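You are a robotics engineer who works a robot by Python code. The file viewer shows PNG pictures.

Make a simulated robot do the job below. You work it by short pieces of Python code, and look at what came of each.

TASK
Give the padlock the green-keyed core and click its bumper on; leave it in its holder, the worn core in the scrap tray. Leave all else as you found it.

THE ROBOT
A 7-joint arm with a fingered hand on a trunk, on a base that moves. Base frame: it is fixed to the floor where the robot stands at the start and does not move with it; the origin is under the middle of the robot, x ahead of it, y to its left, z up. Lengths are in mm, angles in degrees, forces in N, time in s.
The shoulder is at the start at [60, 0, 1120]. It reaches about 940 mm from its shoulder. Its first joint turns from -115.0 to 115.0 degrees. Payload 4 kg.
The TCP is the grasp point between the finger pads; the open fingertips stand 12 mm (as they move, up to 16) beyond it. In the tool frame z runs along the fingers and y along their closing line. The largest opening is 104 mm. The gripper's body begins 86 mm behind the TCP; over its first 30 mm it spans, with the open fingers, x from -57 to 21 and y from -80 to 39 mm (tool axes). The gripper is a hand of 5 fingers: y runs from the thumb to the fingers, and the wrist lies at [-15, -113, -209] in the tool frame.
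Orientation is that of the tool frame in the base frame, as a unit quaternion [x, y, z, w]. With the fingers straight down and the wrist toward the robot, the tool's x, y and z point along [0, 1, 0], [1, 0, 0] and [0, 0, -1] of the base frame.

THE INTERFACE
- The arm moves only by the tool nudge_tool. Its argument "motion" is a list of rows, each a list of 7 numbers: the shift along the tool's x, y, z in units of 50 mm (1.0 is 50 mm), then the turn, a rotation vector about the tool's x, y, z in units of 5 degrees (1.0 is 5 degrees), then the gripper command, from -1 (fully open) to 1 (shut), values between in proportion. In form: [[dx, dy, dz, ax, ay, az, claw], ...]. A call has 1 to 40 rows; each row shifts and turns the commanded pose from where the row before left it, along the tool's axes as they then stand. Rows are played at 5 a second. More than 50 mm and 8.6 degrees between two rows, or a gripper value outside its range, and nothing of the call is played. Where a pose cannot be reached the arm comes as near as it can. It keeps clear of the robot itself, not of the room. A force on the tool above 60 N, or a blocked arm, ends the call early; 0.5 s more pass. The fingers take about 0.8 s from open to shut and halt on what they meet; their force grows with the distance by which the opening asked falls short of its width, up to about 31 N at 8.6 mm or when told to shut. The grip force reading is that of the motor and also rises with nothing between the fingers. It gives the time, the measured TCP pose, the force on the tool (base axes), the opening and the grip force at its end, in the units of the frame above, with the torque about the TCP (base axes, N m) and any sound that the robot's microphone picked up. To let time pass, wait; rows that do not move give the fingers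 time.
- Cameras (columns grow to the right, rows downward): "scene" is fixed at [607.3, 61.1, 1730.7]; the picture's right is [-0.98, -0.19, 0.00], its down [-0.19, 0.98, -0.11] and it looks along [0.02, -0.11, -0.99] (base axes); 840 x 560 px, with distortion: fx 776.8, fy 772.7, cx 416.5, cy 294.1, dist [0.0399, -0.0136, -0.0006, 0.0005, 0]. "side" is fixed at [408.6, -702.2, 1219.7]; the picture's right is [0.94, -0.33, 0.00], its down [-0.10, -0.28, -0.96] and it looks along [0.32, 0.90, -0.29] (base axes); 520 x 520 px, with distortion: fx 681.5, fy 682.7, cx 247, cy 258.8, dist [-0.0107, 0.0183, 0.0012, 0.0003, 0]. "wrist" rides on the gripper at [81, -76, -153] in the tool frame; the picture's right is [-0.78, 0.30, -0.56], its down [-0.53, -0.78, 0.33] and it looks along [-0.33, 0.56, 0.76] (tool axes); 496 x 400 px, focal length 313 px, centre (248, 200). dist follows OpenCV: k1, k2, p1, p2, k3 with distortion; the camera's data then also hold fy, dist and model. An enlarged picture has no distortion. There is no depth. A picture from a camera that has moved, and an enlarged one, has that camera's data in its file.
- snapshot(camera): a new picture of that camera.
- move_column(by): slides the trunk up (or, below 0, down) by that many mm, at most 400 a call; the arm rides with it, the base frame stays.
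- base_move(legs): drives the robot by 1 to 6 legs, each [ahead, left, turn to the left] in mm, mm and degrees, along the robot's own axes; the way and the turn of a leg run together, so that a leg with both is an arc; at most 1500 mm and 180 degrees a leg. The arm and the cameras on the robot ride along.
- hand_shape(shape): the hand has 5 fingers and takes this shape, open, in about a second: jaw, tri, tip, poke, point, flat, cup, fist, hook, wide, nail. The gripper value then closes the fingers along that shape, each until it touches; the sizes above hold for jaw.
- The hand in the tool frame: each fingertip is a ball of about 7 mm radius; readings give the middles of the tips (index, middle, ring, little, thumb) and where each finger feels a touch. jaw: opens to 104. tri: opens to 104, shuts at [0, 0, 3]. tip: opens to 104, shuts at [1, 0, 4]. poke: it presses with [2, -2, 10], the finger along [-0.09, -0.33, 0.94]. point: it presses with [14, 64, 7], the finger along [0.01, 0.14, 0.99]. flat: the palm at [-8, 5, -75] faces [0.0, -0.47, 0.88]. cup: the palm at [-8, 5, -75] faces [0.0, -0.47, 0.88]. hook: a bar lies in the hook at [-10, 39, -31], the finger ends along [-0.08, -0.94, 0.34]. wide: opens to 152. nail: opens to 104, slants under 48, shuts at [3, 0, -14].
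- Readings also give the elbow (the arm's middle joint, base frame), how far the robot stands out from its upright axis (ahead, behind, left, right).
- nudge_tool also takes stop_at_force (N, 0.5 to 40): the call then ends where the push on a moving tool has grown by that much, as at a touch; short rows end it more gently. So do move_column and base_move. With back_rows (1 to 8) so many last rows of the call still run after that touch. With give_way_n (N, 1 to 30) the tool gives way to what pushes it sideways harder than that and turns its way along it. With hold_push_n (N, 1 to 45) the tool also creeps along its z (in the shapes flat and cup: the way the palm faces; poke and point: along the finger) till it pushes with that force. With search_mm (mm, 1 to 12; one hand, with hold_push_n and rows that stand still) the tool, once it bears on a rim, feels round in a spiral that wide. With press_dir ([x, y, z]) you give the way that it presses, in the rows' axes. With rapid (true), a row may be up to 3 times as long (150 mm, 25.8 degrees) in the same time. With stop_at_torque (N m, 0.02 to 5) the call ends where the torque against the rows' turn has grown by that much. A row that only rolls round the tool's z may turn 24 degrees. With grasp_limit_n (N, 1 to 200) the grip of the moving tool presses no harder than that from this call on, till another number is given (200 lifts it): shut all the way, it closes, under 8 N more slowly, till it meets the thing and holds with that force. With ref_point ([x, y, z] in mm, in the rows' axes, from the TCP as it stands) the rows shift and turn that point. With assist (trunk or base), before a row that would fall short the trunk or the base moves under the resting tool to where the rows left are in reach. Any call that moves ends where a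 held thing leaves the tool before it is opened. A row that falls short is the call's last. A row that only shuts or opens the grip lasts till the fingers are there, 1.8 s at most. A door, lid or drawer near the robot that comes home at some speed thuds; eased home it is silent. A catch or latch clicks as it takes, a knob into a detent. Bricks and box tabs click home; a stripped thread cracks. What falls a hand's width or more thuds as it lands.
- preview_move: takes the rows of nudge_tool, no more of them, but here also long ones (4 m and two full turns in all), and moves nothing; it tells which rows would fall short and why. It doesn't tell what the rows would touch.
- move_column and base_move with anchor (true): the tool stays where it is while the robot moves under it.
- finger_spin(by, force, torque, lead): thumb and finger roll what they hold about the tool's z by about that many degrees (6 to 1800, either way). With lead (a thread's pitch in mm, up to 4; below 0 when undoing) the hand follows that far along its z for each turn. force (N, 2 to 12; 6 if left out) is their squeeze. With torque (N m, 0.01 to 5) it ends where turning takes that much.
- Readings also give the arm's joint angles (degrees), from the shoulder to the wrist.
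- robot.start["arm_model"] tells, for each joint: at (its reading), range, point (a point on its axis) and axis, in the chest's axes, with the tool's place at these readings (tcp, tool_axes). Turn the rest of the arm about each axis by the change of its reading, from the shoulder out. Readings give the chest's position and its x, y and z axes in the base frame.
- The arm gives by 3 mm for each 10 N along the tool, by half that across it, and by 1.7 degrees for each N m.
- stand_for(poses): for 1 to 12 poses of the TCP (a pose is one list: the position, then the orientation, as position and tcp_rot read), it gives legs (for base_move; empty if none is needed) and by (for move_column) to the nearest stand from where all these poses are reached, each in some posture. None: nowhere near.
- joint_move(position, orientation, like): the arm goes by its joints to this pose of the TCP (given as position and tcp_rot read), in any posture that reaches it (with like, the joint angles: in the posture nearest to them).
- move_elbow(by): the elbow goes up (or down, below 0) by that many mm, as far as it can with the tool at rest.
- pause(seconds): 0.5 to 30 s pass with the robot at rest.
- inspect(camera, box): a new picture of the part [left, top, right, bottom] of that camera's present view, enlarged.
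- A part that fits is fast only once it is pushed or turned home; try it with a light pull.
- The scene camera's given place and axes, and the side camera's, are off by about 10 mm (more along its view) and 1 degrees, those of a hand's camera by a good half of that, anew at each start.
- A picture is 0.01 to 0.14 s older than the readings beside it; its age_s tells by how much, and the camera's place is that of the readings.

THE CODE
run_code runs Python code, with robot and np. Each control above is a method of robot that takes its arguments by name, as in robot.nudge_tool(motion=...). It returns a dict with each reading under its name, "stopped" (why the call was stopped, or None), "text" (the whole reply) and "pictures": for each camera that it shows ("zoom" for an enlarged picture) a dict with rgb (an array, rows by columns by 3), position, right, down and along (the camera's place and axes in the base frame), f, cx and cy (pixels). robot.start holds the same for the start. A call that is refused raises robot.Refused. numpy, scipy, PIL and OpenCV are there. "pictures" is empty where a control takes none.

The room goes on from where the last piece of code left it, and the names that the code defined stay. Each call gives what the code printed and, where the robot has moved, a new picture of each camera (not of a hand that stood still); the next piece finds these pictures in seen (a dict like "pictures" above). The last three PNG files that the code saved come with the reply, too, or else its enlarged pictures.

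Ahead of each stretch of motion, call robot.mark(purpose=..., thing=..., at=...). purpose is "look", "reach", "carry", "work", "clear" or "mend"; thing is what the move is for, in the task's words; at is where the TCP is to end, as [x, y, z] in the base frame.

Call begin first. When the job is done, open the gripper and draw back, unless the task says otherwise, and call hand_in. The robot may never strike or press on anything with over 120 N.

Request:
begin()

```text
The code runs in /workdir/runs/start0.
clock: 0.0
position: [413.7, -242.3, 1026.4]
tcp_rot: [0.707, 0.707, -0.001, 0.0]
force: [-0.8, 1.2, 0.9]
moment: [0.01, 0.01, 0.03]
width: 103.5
grasp_force: 0.0
shape: jaw
fingertips: [[6.3, 58.0, 2.9], [-11.0, 58.5, 3.9], [-27.6, 58.4, -0.4], [-43.0, 56.7, -19.9], [0.3, -58.6, 1.7]]
joint angles: [101.9, 27.4, 66.1, 116.0, 0.4, 24.0, -45.0]
elbow: [25.9, -158.3, 1430.6]
trunk travel left (down, up): [-700.0, 290.0]
robot x, y, heading: [-1.7, 0.7, 0.1]
stands out: [490.0, 276.0, 276.0, 317.0]
chest position: [1.7, -0.9, 1120.3]
chest axes: [[1.0, 0.0, -0.0005], [0.0, 1.0, 0.0004], [0.0005, -0.0004, 1.0]]
at 0 s; pictures: scene, wrist, side
```

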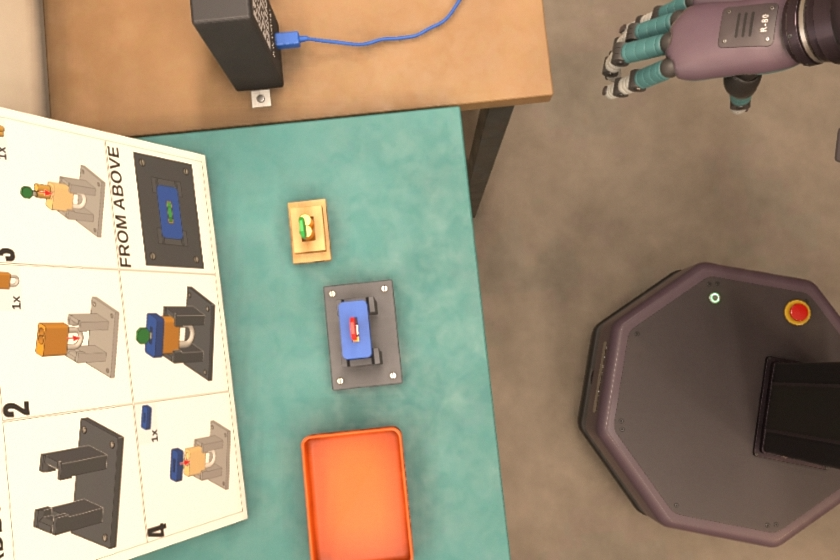

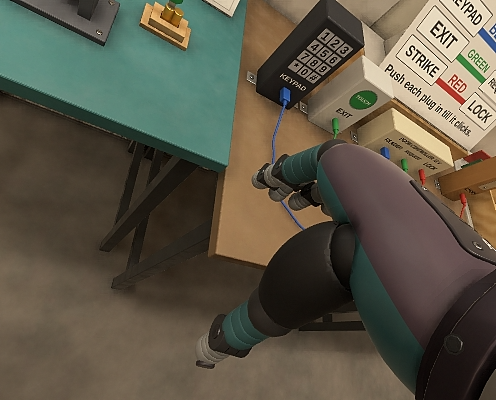

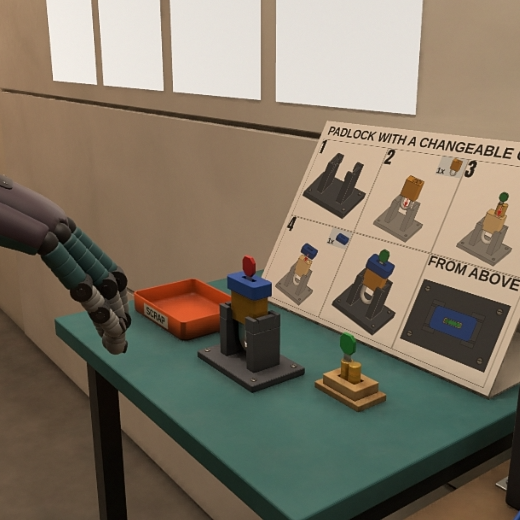

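```python
from PIL import Image
def save(p,name): Image.fromarray(np.asarray(p['rgb']).astype('uint8')).save(name)
r=robot.inspect(camera='side',box=[260,110,520,400]); save(r['pictures']['zoom'],'a.png'); print(r['text'])
r=robot.inspect(camera='side',box=[185,245,315,400]); save(r['pictures']['zoom'],'b.png')
r=robot.inspect(camera='side',box=[305,325,395,415]); save(r['pictures']['zoom'],'c.png')
print(robot.start.keys()); print(robot.start['arm_model'])
```

```text
1.79 times; it has an f, cx and cy of its own
dict_keys(['stopped', 'text', 'clock', 'position', 'tcp_rot', 'force', 'moment', 'width', 'grasp_force', 'shape', 'fingertips', 'joint angles', 'elbow', 'trunk travel left (down, up)', 'robot x, y, heading', 'stands out', 'chest position', 'chest axes', 'pictures', 'arm_model'])
{'at': [101.87, 27.42, 66.13, 116.04, 0.39, 23.96, -45.05], 'range': [[-112.0, 112.0], [-18.0, 155.0], [-147.0, 147.0], [2.0, 152.0], [-164.0, 164.0], [-115.0, 115.0], [-172.0, 172.0]], 'point': [[59.5, 0.4, -99.9], [59.4, 0.4, 0.1], [49.4, -46.9, 93.4], [26.1, -157.2, 310.9], [113.4, -189.4, 248.5], [299.0, -257.7, 116.0], [341.1, -257.7, 60.1]], 'axis': [[0.0005, -0.0004, -1.0], [0.9786, -0.2057, 0.0006], [-0.0952, -0.4504, 0.8877], [0.5627, 0.7113, 0.4212], [0.7796, -0.2871, -0.5567], [0.5646, 0.7068, 0.4261], [0.6023, 0.0001, -0.7983]], 'slides': [False, False, False, False, False, False, False], 'tcp': [412.6, -242.7, -93.1], 'tool_axes': [[-0.0004, 1.0, -0.0001], [1.0, 0.0004, 0.0006], [0.0006, -0.0001, -1.0]]}
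at 0 s; pictures: a.png, b.png, c.png
```

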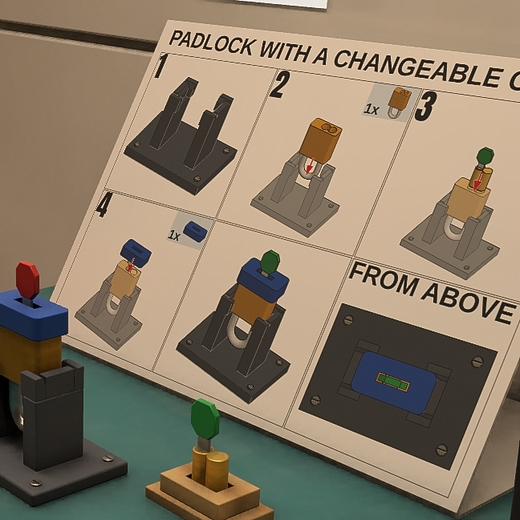

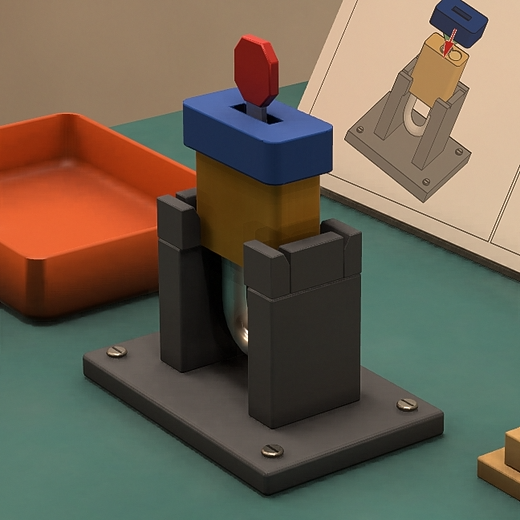

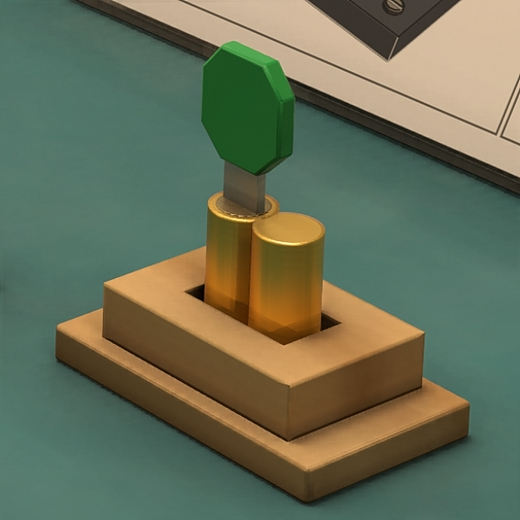

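```python
r=robot.inspect(camera='scene',box=[0,100,260,560]); im=Image.fromarray(r['pictures']['zoom']['rgb']).rotate(-90,expand=True); im.save('a.png'); print(r['text'],im.size)
r=robot.inspect(camera='scene',box=[300,275,420,395]); save(r['pictures']['zoom'],'b.png'); zA=r['pictures']['zoom']; print({k:v for k,v in zA.items() if k!='rgb'}, zA['rgb'].shape)
r=robot.inspect(camera='scene',box=[265,185,355,275]); save(r['pictures']['zoom'],'c.png'); zB=r['pictures']['zoom']; print({k:v for k,v in zB.items() if k!='rgb'}, zB['rgb'].shape)
for c in robot.start['pictures']: print(c,{k:v for k,v in robot.start['pictures'][c].items() if k!='rgb'})
```

```text
1.23 times; it has an f, cx and cy of its own (564, 840)
{'position': array([ 607.3,   61.1, 1730.7]), 'right': array([-0.9822, -0.188 ,  0.    ]), 'down': array([-0.1869,  0.9764, -0.1086]), 'along': array([ 0.0204, -0.1066, -0.9941]), 'f': 3633.9, 'cx': 684.1, 'cy': 89.8, 'age_s': 0.052} (564, 840, 3)
{'position': array([ 607.3,   61.1, 1730.7]), 'right': array([-0.9822, -0.188 ,  0.    ]), 'down': array([-0.1869,  0.9764, -0.1086]), 'along': array([ 0.0204, -0.1066, -0.9941]), 'f': 4849.6, 'cx': 1084.0, 'cy': 683.6, 'age_s': 0.052} (564, 840, 3)
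scene {'position': array([ 607.3,   61.1, 1730.7]), 'right': array([-0.9822, -0.188 ,  0.    ]), 'down': array([-0.1869,  0.9764, -0.1086]), 'along': array([ 0.0204, -0.1066, -0.9941]), 'f': 776.8, 'cx': 416.5, 'cy': 294.1, 'fy': 772.7, 'dist': array([ 0.0399, -0.0136, -0.0006,  0.0005,  0.    ]), 'model': 'radial', 'age_s': 0.052}
wrist {'position': array([ 336.4, -162.8, 1179.6]), 'right': array([ 0.2968, -0.7763,  0.5561]), 'down': array([-0.7771, -0.5348, -0.3319]), 'along': array([ 0.555 , -0.3336, -0.7621]), 'f': 313.1, 'cx': 248.0, 'cy': 200.0, 'age_s': 0.049}
side {'position': array([ 408.6, -702.2, 1219.7]), 'right': array([ 0.9434, -0.3315,  0.    ]), 'down': array([-0.0974, -0.2771, -0.9559]), 'along': array([ 0.3169,  0.9018, -0.2937]), 'f': 681.5, 'cx': 247.0, 'cy': 258.8, 'fy': 682.7, 'dist': array([-0.0107,  0.0183,  0.0012,  0.0003,  0.    ]), 'model': 'radial', 'age_s': 0.032}
at 0 s; pictures: a.png, b.png, c.png
```

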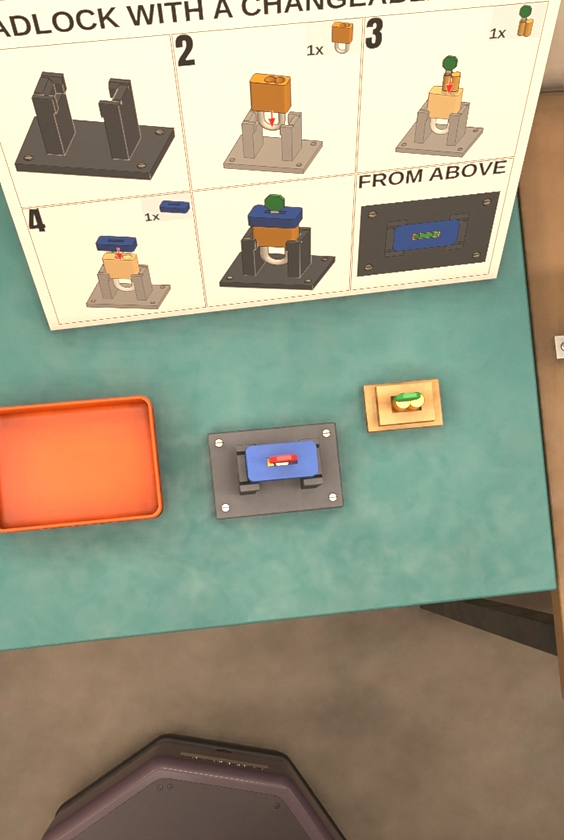

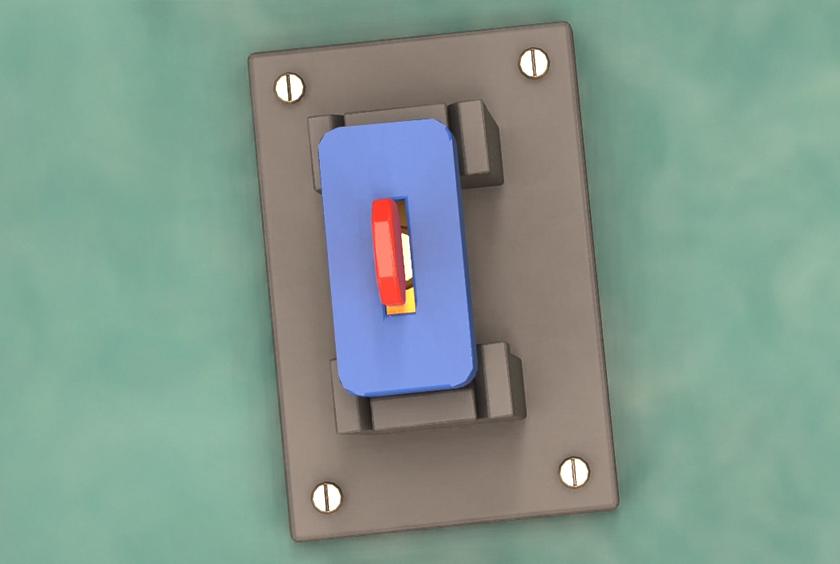

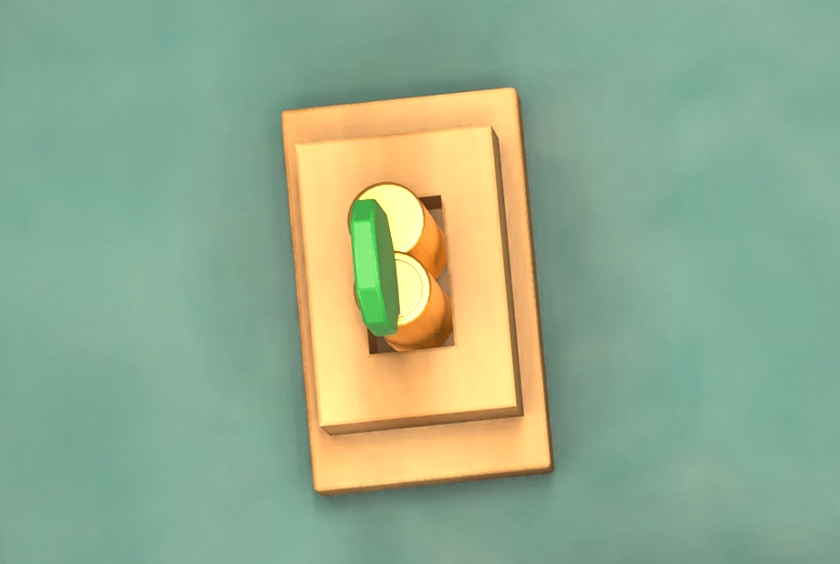

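```python
def zoom(cam,box,name=None,rot=0):
    r=robot.inspect(camera=cam,box=box); p=r['pictures']['zoom']
    if name:
        im=Image.fromarray(p['rgb'])
        if rot: im=im.rotate(rot,expand=True)
        im.save(name)
    return p
zoom('scene',[0,150,115,250],'a.png',-90)
zoom('scene',[20,280,130,390],'b.png',-90)
zoom('scene',[125,145,215,275],'c.png',-90)
```

```text
at 0 s; pictures: a.png, b.png, c.png
```

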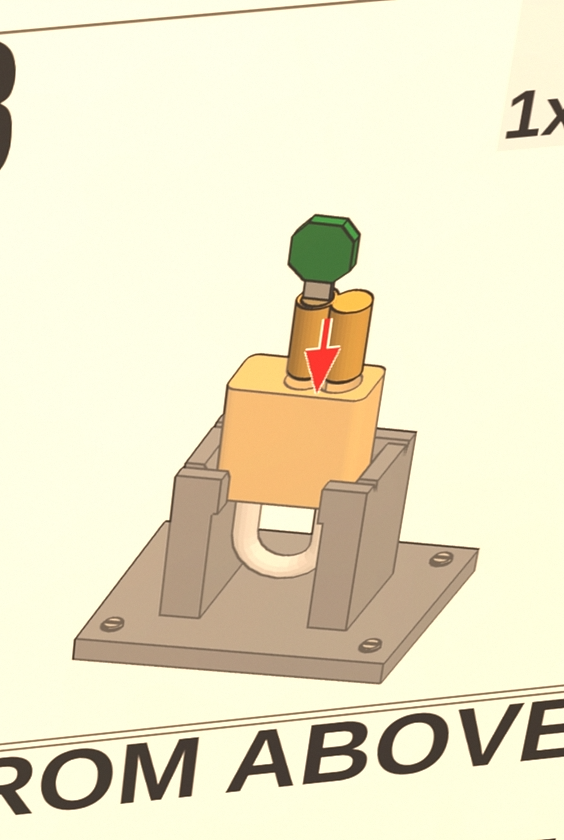

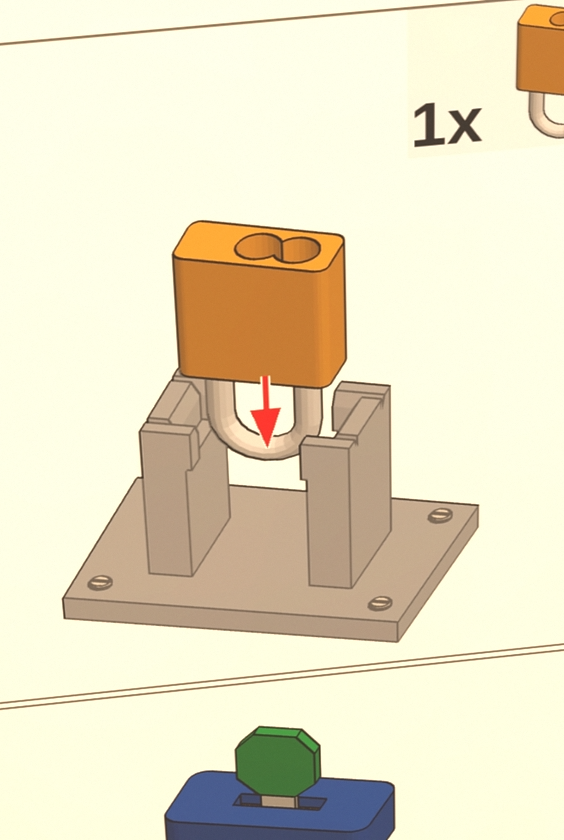

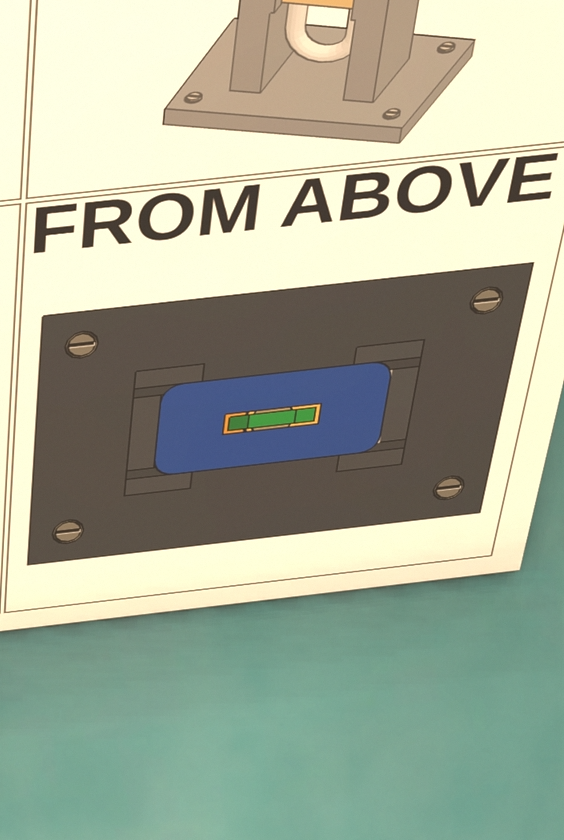

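```python
zoom('side',[450,180,520,270],'a.png')
zoom('side',[270,230,345,310],'b.png')
zoom('side',[215,248,285,328],'c.png')
```

```text
at 0 s; pictures: a.png, b.png, c.png
```

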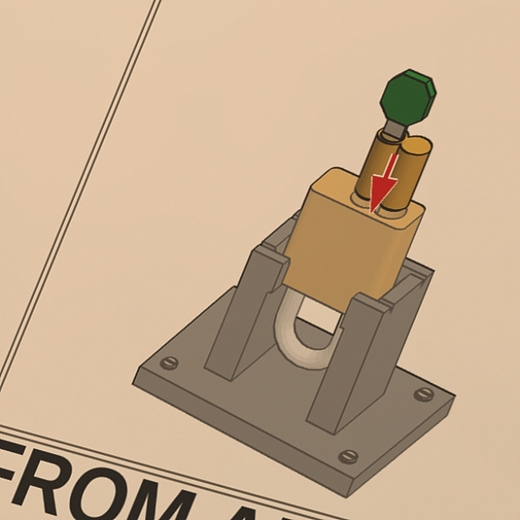

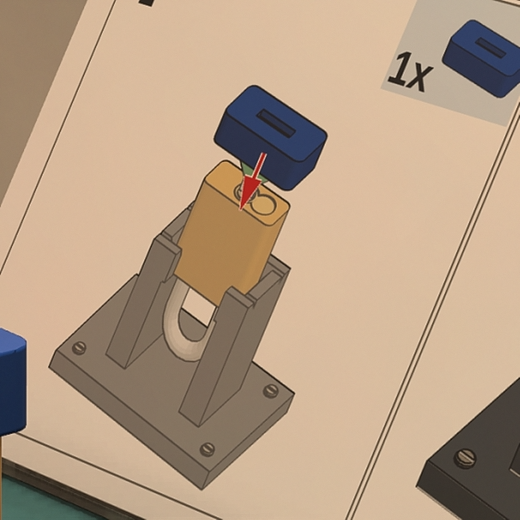

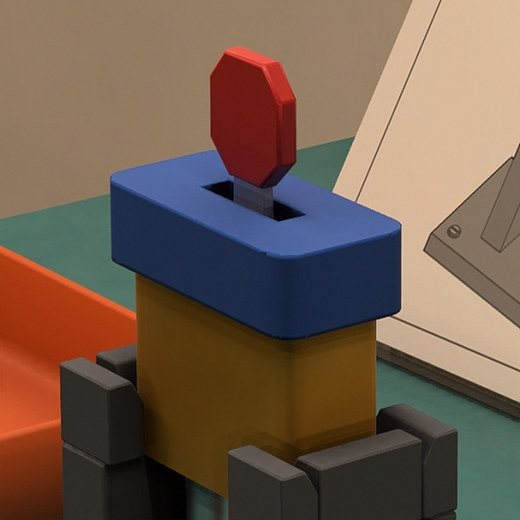

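```python
import cv2
from scipy.spatial.transform import Rotation as Rot
from scipy.optimize import least_squares
np.set_printoptions(precision=2,suppress=True)
def ray(p,u,v):
    if 'dist' in p and p['dist'] is not None:
        K=np.array([[p['f'],0,p['cx']],[0,p.get('fy',p['f']),p['cy']],[0,0,1]])
        x,y=cv2.undistortPoints(np.array([[[u,v]]],float),K,np.array(p['dist'],float))[0,0]
    else: x,y=(u-p['cx'])/p['f'],(v-p['cy'])/p['f']
    d=np.array(p['along'])+x*np.array(p['right'])+y*np.array(p['down'])
    return np.array(p['position'],float),d/np.linalg.norm(d)
def proj(p,X):
    d=np.array(X,float)-p['position']; x,y,z=d@p['right'],d@p['down'],d@p['along']
    x/=z;y/=z
    if 'dist' in p and p['dist'] is not None:
        k1,k2,p1,p2,k3=p['dist']; r2=x*x+y*y; g=1+k1*r2+k2*r2*r2+k3*r2**3
        x,y=x*g+2*p1*x*y+p2*(r2+2*x*x), y*g+p1*(r2+2*y*y)+2*p2*x*y
    return np.array([p['cx']+p['f']*x,p['cy']+p.get('fy',p['f'])*y])
def tri(*rs):
    A=np.zeros((3,3));b=np.zeros(3)
    for o,d in rs:
        M=np.eye(3)-np.outer(d,d);A+=M;b+=M@o
    X=np.linalg.solve(A,b)
    return X,[round(float(np.linalg.norm(np.cross(X-o,d))),1) for o,d in rs]
def onz(r,z):
    o,d=r; return o+d*(z-o[2])/d[2]
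sB=zoom('side',[185,245,315,400]); sC=zoom('side',[305,325,395,415]); sK=zoom('side',[215,248,285,328])
for n,a,b in [('screw NL',(574,472),(116,352)),('screw NR',(534,62.5),(272,451)),('screw FR',(289.5,87.5),(407,404))]:
    print(n,tri(ray(zA,*a),ray(sB,*b)))
print('redkey top',tri(ray(zA,384,244),ray(sK,253,54)))
print('slot NL',tri(ray(zA,416,313),ray(sK,201,187)))
print('slot NR',tri(ray(zA,408,197),ray(sK,276,222)))
print('slot FR',tri(ray(zA,378,199),ray(sK,308,214)))
print('green top',tri(ray(zB,365,255),ray(sC,249,50)))
print('core lobe',tri(ray(zB,387,217),ray(sC,289,228)))
print('block NR',tri(ray(zB,492,126),ray(sC,289,386)))
print('block FR',tri(ray(zB,296,144),ray(sC,425,333)))
print('block NL',tri(ray(zB,517,406),ray(sC,104,283)))
print('base NR',tri(ray(zB,516,88),ray(sC,308,474)))
print('base NL',tri(ray(zB,550,465),ray(sC,56,326)))
S0=robot.start
R0=Rot.from_quat(S0['tcp_rot']).as_matrix()
for t in S0['fingertips']:
    X=np.array(S0['position'])+R0@np.array(t); print(X,proj(S0['pictures']['scene'],X),proj(S0['pictures']['side'],X),proj(S0['pictures']['wrist'],X))
zoom('scene',[590,0,770,120],'a.png'); zoom('side',[20,220,170,370],'b.png'); zoom('wrist',[0,0,250,200],'c.png')
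```

```text
screw NL (array([629.18,  63.92, 854.23]), [4.9, 4.9])
screw NR (array([657.68, -31.12, 853.97]), [4.9, 4.9])
screw FR (array([715.15, -13.87, 854.75]), [4.4, 4.4])
redkey top (array([672.21,  25.64, 985.48]), [5.1, 5.1])
slot NL (array([665.67,  37.18, 956.9 ]), [4.7, 4.7])
slot NR (array([672.05,  13.35, 957.14]), [4.9, 4.9])
slot FR (array([678.51,  14.93, 957.42]), [4.6, 4.6])
green top (array([754.4 , -73.76, 915.44]), [4.3, 4.3])
core lobe (array([758.  , -86.68, 882.73]), [4.3, 4.3])
block NR (array([ 746.38, -110.39,  862.53]), [4.3, 4.3])
block FR (array([ 781.  , -100.37,  862.85]), [4.0, 4.0])
block NL (array([731.44, -60.71, 862.92]), [4.3, 4.3])
base NR (array([ 745.56, -120.82,  849.52]), [4.3, 4.3])
base NL (array([725.03, -52.87, 850.68]), [4.4, 4.4])
[ 471.7  -236.   1023.41] [618.29  94.54] [117.04 330.51] [262.51 179.73]
[ 472.19 -253.31 1022.43] [620.56  77.35] [121.71 340.79] [280.18 193.11]
[ 472.1  -269.9  1026.76] [624.83  58.76] [125.24 344.34] [300.87 203.51]
[ 470.43 -285.27 1046.28] [635.2   34.32] [125.12 326.42] [335.67 208.08]
[ 355.1  -242.   1024.78] [744.28 109.83] [-56.43 354.83] [209.45 360.23]
at 0 s; pictures: a.png, b.png, c.png
```

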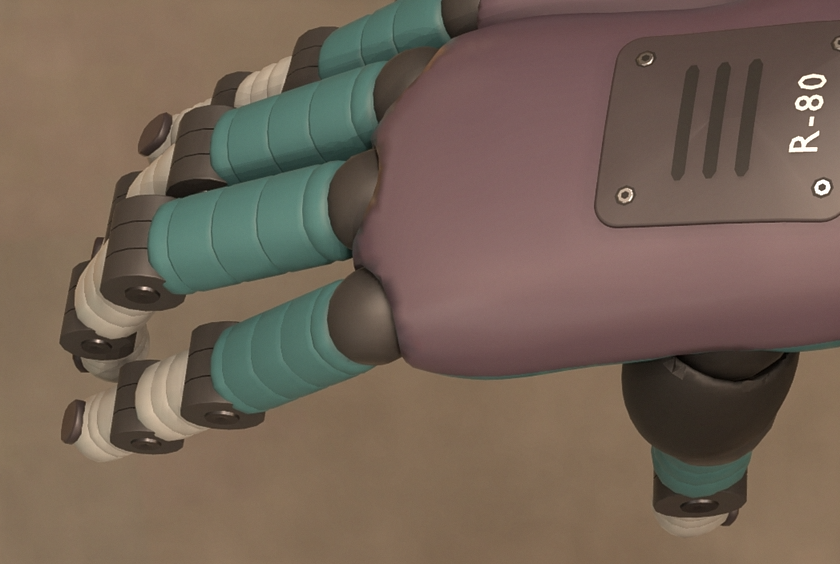

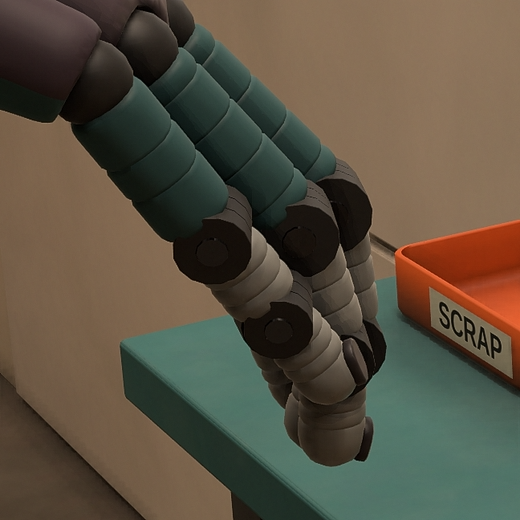

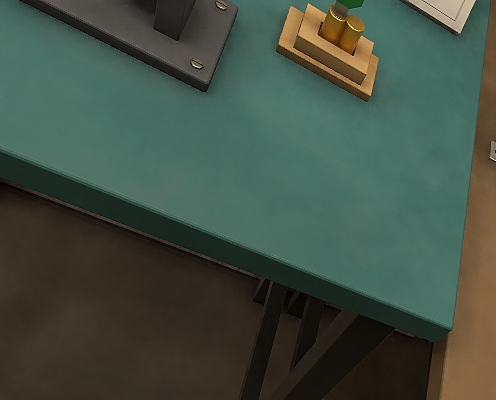

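```python
def Rz(a): return Rot.from_euler('z',a,degrees=True).as_matrix()
RD=np.array([[0,1,0],[1,0,0],[0,0,-1.]]).T
def Ry(yaw): return Rz(yaw)@RD
last=robot.start
def claw(w): return float(np.clip(1-w/52,-1,1))
cur_claw=-1.0
def pose(r=None):
    r=r or last
    return np.array(r['position'],float),Rot.from_quat(r['tcp_rot']).as_matrix()
def rows_from(p,R,poses):
    rows=[]
    for q,Q,c in poses:
        rows.append([*(R.T@(q-p)/50),*(Rot.from_matrix(R.T@Q).as_rotvec(degrees=True)/5),c]); p,R=q,Q
    return [[float(x) for x in r] for r in rows]
def path(wps,R1=None,c1=None,step=30,n=None,p0=None,R0=None,round_mm=25):
    p,R=pose()
    if p0 is not None:p=np.array(p0,float)
    if R0 is not None:R=R0
    if R1 is None:R1=R
    if c1 is None:c1=cur_claw
    P=[p]+[np.array(w,float) for w in wps]
    pts=[P[0]]
    for i in range(1,len(P)-1):
        a,b,c=P[i-1],P[i],P[i+1]
        d=min(round_mm,np.linalg.norm(b-a)/2,np.linalg.norm(c-b)/2)
        s=b+(a-b)/np.linalg.norm(a-b)*d; e=b+(c-b)/np.linalg.norm(c-b)*d
        for t in np.linspace(0,1,8): pts.append((1-t)**2*s+2*t*(1-t)*b+t*t*e)
    pts.append(P[-1]); pts=np.array(pts)
    L=np.r_[0,np.cumsum(np.linalg.norm(np.diff(pts,axis=0),axis=1))]
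    rv=Rot.from_matrix(R.T@R1).as_rotvec()
    if n is None: n=int(max(2,np.ceil(1.3*L[-1]/step),np.ceil(1.3*np.degrees(np.linalg.norm(rv))/6)))
    out=[]
    for k in range(1,n+1):
        t=k/n; s=0.5*t+0.5*(3*t*t-2*t**3)
        q=np.array([np.interp(s*L[-1],L,pts[:,j]) for j in range(3)]) if L[-1]>1e-6 else p
        out.append((q,R@Rot.from_rotvec(rv*s).as_matrix(),cur_claw+(c1-cur_claw)*s))
    return rows_from(p,R,out)
log=[]
def run(rows,**kw):
    global last,cur_claw
    r=robot.nudge_tool(motion=rows,**kw); last=r; cur_claw=rows[-1][6]; log.append(r); return r
def show(r=None):
    r=r or last
    p,R=pose(r)
    print('pos',p,'yaw %.2f'%np.degrees(np.arctan2(R[1,1],R[0,1])),'zaxis',np.round(R[:,2]*57.3,2),'F',r['force'],'M',r['moment'],'w',r['width'],'g',r['grasp_force'],'stopped',r['stopped'])
YAW=16.7
robot.mark(purpose='reach',thing='bumper',at=[672,25,1015])
last=robot.hand_shape(shape='tri'); print(last['text'])
rows=path([[560,-70,1040],[672,25,1015]],Ry(YAW),claw(66),round_mm=100)
print(robot.preview_move(motion=rows)['text'])
```

```text
clock: 0.9
position: [413.7, -242.2, 1026.5]
tcp_rot: [0.707, 0.707, -0.001, 0.0]
force: [-0.6, -0.7, -0.2]
moment: [0.02, 0.0, 0.0]
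width: 102.0
grasp_force: 0.1
shape: tri
fingertips: [[9.1, 58.2, 4.1], [-9.0, 59.7, 4.3], [-25.2, -8.1, -50.8], [-36.5, -9.1, -55.8], [0.3, -58.6, 1.7]]
joint angles: [101.9, 27.4, 66.1, 116.1, 0.4, 23.9, -45.0]
elbow: [25.9, -158.3, 1430.6]
trunk travel left (down, up): [-700.0, 290.0]
robot x, y, heading: [-1.7, 0.7, 0.1]
stands out: [490.0, 276.0, 276.0, 317.0]
chest position: [1.6, -0.9, 1120.3]
chest axes: [[1.0, 0.0, -0.0005], [0.0, 1.0, 0.0004], [0.0005, -0.0004, 1.0]]
every row is in reach
fingertips at the last pose, as now bent (base frame): [[724.0, 50.0, 1013.0], [730.0, 33.0, 1012.0], [671.0, -2.0, 1067.0], [673.0, -13.0, 1072.0], [615.0, 7.0, 1014.0]]
at 1 s; pictures: scene, wrist, side
```

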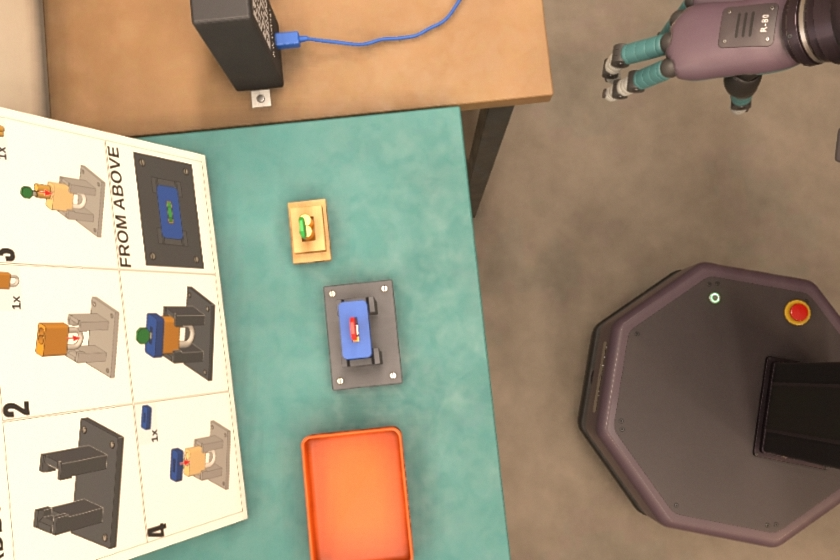

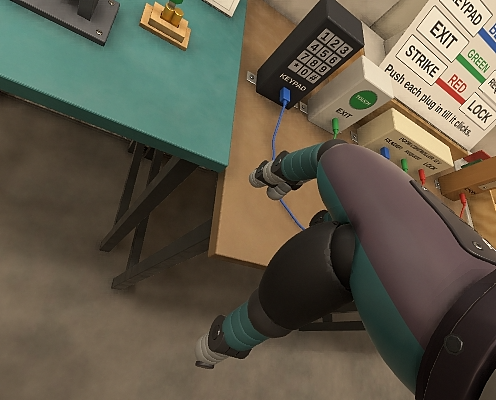

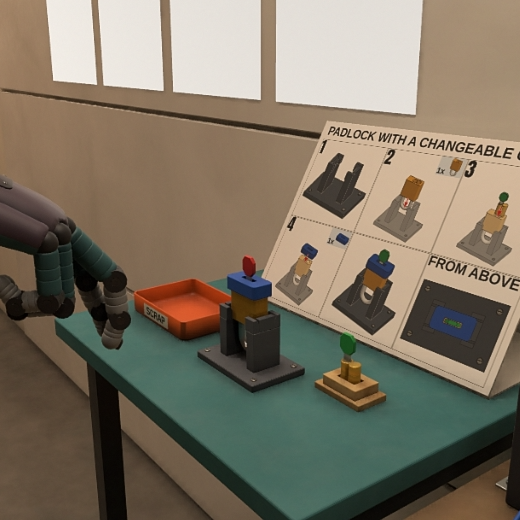

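```python
P1=last
c1s=zoom('scene',[590,30,770,120],'a.png'); c1d=zoom('side',[70,280,150,360],'b.png'); c1w=zoom('wrist',[20,0,200,100],'c.png')
def tips(r):
    p,R=pose(r); return [p+R@np.array(t) for t in r['fingertips']]
for X in tips(P1): print(X,proj(c1s,X),proj(c1d,X))
```

```text
[ 471.89 -233.11 1022.3 ] [129.17 387.38] [303.82 327.23]
[ 473.39 -251.21 1022.13] [136.07 300.46] [343.88 388.25]
[ 405.67 -267.33 1077.35] [587.67 170.13] [-351.28   25.38]
[ 404.68 -278.62 1082.36] [612.37 101.9 ] [-364.47   13.49]
[ 355.1  -241.9  1024.88] [720.74 447.59] [-823.11  484.03]
at 1 s; pictures: a.png, b.png, c.png
```

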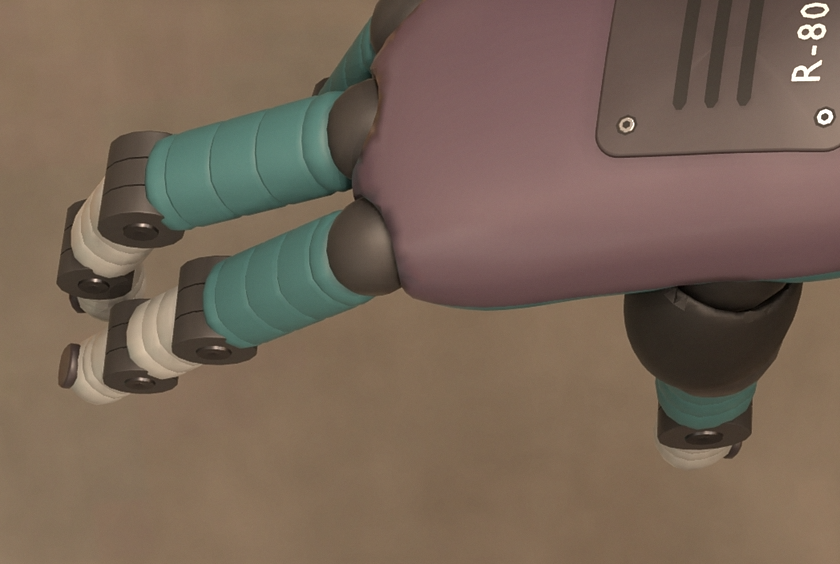

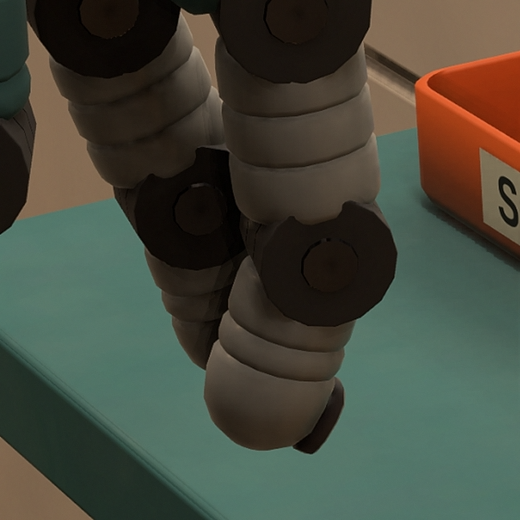

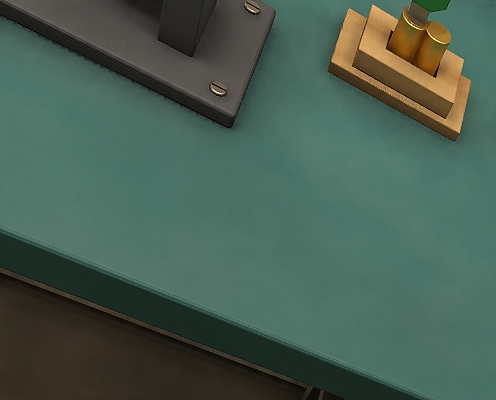

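```python
# bundle adjustment. obs: (cam, picture, point name or known xyz, u, v, sigma px, toolR for wrist)
OBS=[]
def ob(cam,p,pt,u,v,s=1.5,r=None):
    OBS.append((cam,{k:v_ for k,v_ in p.items() if k!='rgb'},pt,u,v,s,None if r is None else pose(r)[1]))
for n,a,b in [('sNL',(574,472),(116,352)),('sNR',(534,62.5),(272,451)),('sFR',(289.5,87.5),(407,404))]:
    ob('scene',zA,n,*a,1); ob('side',sB,n,*b,1)
for n,a,b in [('slotNL',(416,313),(201,187)),('slotNR',(408,197),(276,222))]:
    ob('scene',zA,n,*a,2); ob('side',sK,n,*b,2)
ob('scene',zA,'redtop',384,244,4); ob('side',sK,'redtop',253,54,3)
for n,a,b in [('gtop',(365,255),(249,50)),('globe',(387,217),(289,228)),('bNR',(492,126),(289,386)),('bFR',(296,144),(425,333)),('bNL',(517,406),(104,283))]:
    ob('scene',zB,n,*a,3); ob('side',sC,n,*b,3)
ob('wrist',c1w,'sNR',219,88,1,P1); ob('wrist',c1w,'sFR',253,7,1,P1); ob('wrist',c1w,'globe',438,33,2,P1)
T=tips(P1)
ob('side',c1d,T[1],266,391,6); ob('scene',c1s,T[0],101,372,5); ob('scene',c1s,T[4],694,436,6)
CAL={c:np.zeros(6) for c in ['scene','side','wrist']}
def corr(cam,p,Rt=None,cal=None):
    x=(cal or CAL)[cam]; q=dict(p)
    dt,dr=x[:3],x[3:]
    if cam=='wrist': dt=Rt@dt; dr=Rt@dr
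    M=Rot.from_rotvec(dr,degrees=True).as_matrix()
    q['position']=np.array(p['position'])+dt
    for k in ['right','down','along']: q[k]=M@np.array(p[k])
    return q
PTS={}
EXTRA=[]
def BA(verbose=True):
    global CAL,PTS
    names=sorted({o[2] for o in OBS if isinstance(o[2],str)})
    X0=[]
    for n in names:
        rs=[ray(corr(o[0],o[1],o[6]),o[3],o[4]) for o in OBS if isinstance(o[2],str) and o[2]==n]
        X0.append(tri(*rs)[0] if len(rs)>1 else onz(rs[0],855))
    cams=['scene','side','wrist']
    def un(x): return {c:x[6*i:6*i+6] for i,c in enumerate(cams)},{n:x[18+3*i:21+3*i] for i,n in enumerate(names)}
    def f(x):
        cal,pts=un(x); r=[]
        for cam,p,pt,u,v,s,Rt in OBS:
            X=pts[pt] if isinstance(pt,str) else pt
            r+=list((proj(corr(cam,p,Rt,cal),X)-[u,v])/s)
        for c in cams:
            k=0.6 if c=='wrist' else 1
            r+=list(cal[c][:3]/(7*k))+list(cal[c][3:]/(0.7*k))
        for e in EXTRA: r+=list(np.atleast_1d(e(pts)))
        return np.array(r)
    s=least_squares(f,np.r_[np.concatenate([CAL[c] for c in cams]),np.concatenate(X0)],loss='soft_l1',f_scale=2)
    CAL,PTS=un(s.x)
    if verbose:
        for c in cams: print(c,CAL[c])
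        C=np.linalg.inv(s.jac.T@s.jac); sd=np.sqrt(np.diag(C))
        for i,n in enumerate(names): print(n,PTS[n],'+-',sd[18+3*i:21+3*i])
        res=f(s.x)
        for i,o in enumerate(OBS):
            if np.abs(res[2*i:2*i+2]).max()>1.5: print('res',i,o[0],o[2],res[2*i:2*i+2]*o[5])
EXTRA.append(lambda p:[(p['sNL'][2]-p['sNR'][2])/.2,(p['sFR'][2]-p['sNR'][2])/.2])
BA()
```

```text
scene [-1.    1.2  -1.03 -0.08  0.19 -0.42]
side [10.34  3.92 -1.7  -0.05  0.51 -0.01]
wrist [ 2.23 -3.31 -3.31 -0.08  0.25 -0.09]
bFR [ 779.75 -103.45  861.25] +- [2.77 2.62 2.98]
bNL [730.88 -63.33 861.36] +- [2.53 2.52 2.9 ]
bNR [ 745.31 -113.22  861.26] +- [2.52 2.43 2.81]
globe [757.19 -89.38 880.81] +- [2.6  2.49 2.78]
gtop [753.92 -76.71 913.18] +- [2.54 2.47 2.58]
redtop [673.33  23.72 982.64] +- [2.31 2.53 2.31]
sFR [715.02 -16.27 852.95] +- [2.55 2.6  2.89]
sNL [630.02  62.46 852.91] +- [2.41 2.75 2.89]
sNR [657.8  -33.03 852.93] +- [2.19 2.34 2.87]
slotNL [666.81  35.35 954.38] +- [2.32 2.5  2.4 ]
slotNR [672.98  11.37 954.64] +- [2.25 2.4  2.31]
at 1 s; pictures: none, as the robot has not moved
```

```python
robot.mark(purpose='reach',thing='bumper',at=[673,24,1005])
rows=path([[620,-20,1035],[673,24,1005]],Ry(16.3),claw(62),round_mm=60)
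run(rows); show(); print(last['text'])
P2=last
c2s=zoom('scene',[280,270,460,390],'a.png'); c2d=zoom('side',[185,200,315,330],'b.png'); c2w=zoom('wrist',[100,130,348,330],'c.png')
for X in tips(P2): print(X,proj(corr('scene',c2s),X),proj(corr('side',c2d),X),proj(corr('wrist',c2w,pose()[1]),X))
```

```text
pos [ 672.3   22.9 1005.6] yaw 16.26 zaxis [ -0.18   0.14 -57.3 ] F [0.2, -1.1, 0.5] M [-0.02, -0.04, 0.02] w 61.7 g 0.1 stopped None
clock: 5.7
position: [672.3, 22.9, 1005.6]
tcp_rot: [0.6, 0.8, 0.0, -0.002]
force: [0.2, -1.1, 0.5]
moment: [-0.02, -0.04, 0.02]
width: 61.7
grasp_force: 0.1
shape: tri
fingertips: [[8.7, 38.4, 4.3], [-9.0, 37.8, 3.9], [-25.0, -6.7, -56.1], [-36.0, -7.6, -62.2], [0.2, -39.2, 2.7]]
joint angles: [23.6, 40.3, 31.2, 85.2, -17.1, 24.1, -7.7]
elbow: [269.9, -95.0, 1390.3]
joints allow a turn about the tool's z of: [140.0, -100.0]
trunk travel left (down, up): [-700.0, 290.0]
robot x, y, heading: [-1.7, 0.7, 0.1]
stands out: [744.0, 276.0, 276.0, 276.0]
chest position: [1.8, -0.0, 1119.1]
chest axes: [[1.0, 0.0, -0.0018], [0.0, 1.0, -0.0004], [0.0018, 0.0004, 1.0]]
[ 706.71   42.01 1001.24] [150.07 321.32] [339.57 138.19] [308.87 149.48]
[ 711.1    24.85 1001.58] [145.13 233.32] [374.31 149.9 ] [348.12 177.19]
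[ 673.05   -3.11 1061.64] [333.62  97.54] [285.47 -21.14] [503.05 286.52]
[ 675.28  -13.94 1067.7 ] [330.24  34.09] [306.77 -35.98] [553.15 306.54]
[ 634.6    12.12 1002.99] [530.59 239.38] [140.37 182.24] [256.07 385.77]
at 6 s; pictures: scene, wrist, side, a.png, b.png, c.png
```

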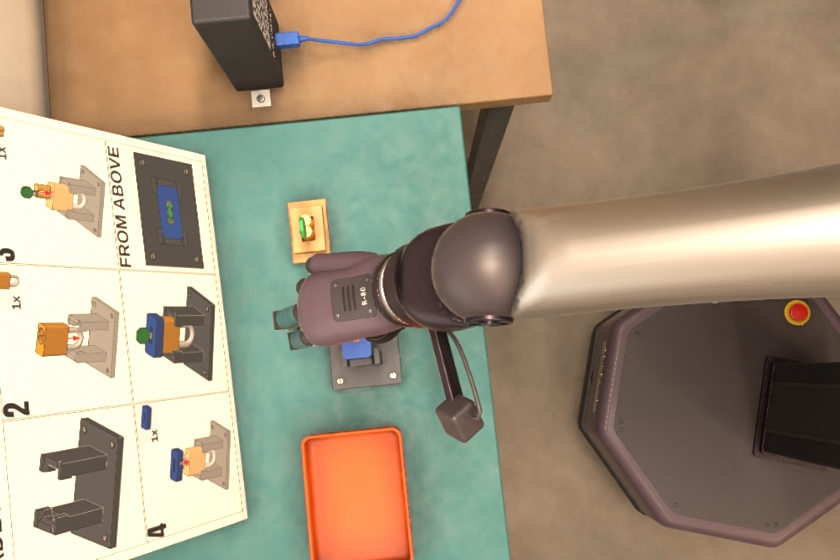

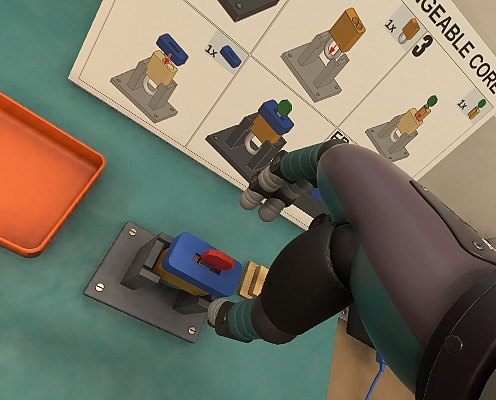

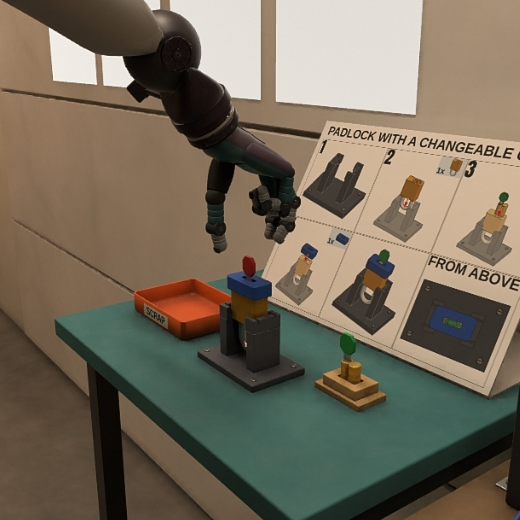

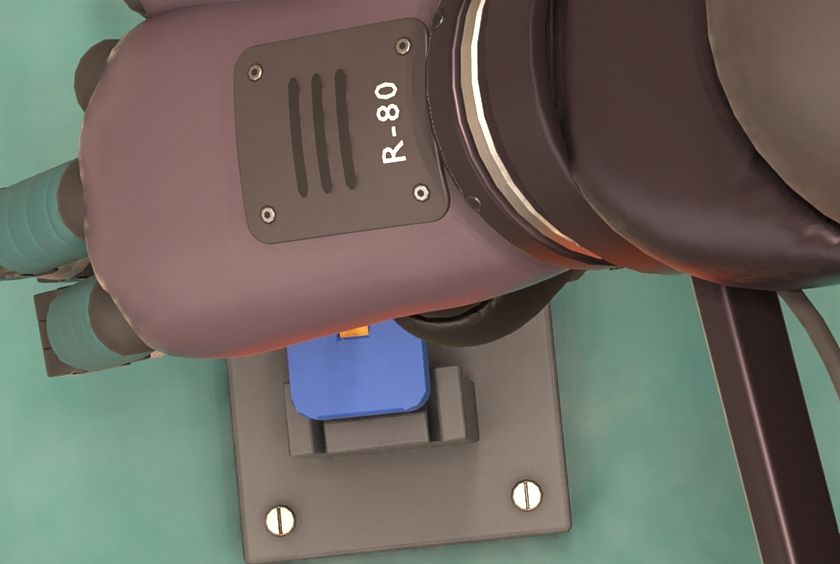

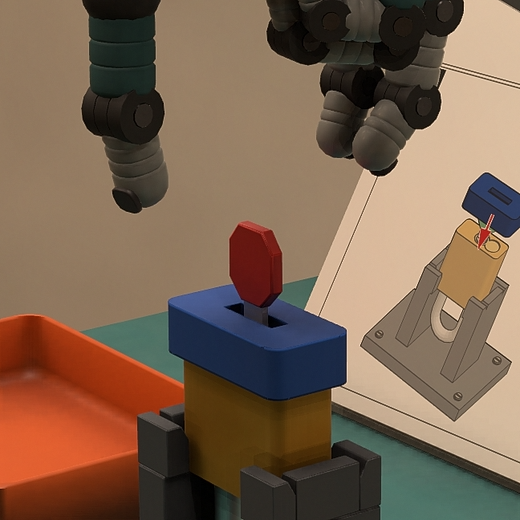

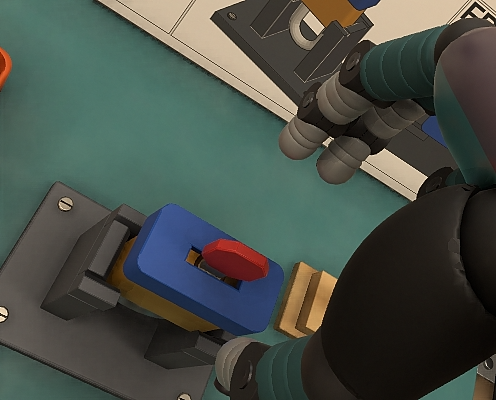

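```python
def up(p,name,k=2):
    im=Image.fromarray(p['rgb']); im=im.resize((im.width*k,im.height*k),Image.BICUBIC); im.save(name)
c2a=zoom('wrist',[80,210,250,347]); up(c2a,'a.png')
c2b=zoom('wrist',[160,222,250,302]); up(c2b,'b.png')
c2c=zoom('wrist',[220,165,310,237]); up(c2c,'c.png')
```

```text
at 6 s; pictures: a.png, b.png, c.png
```

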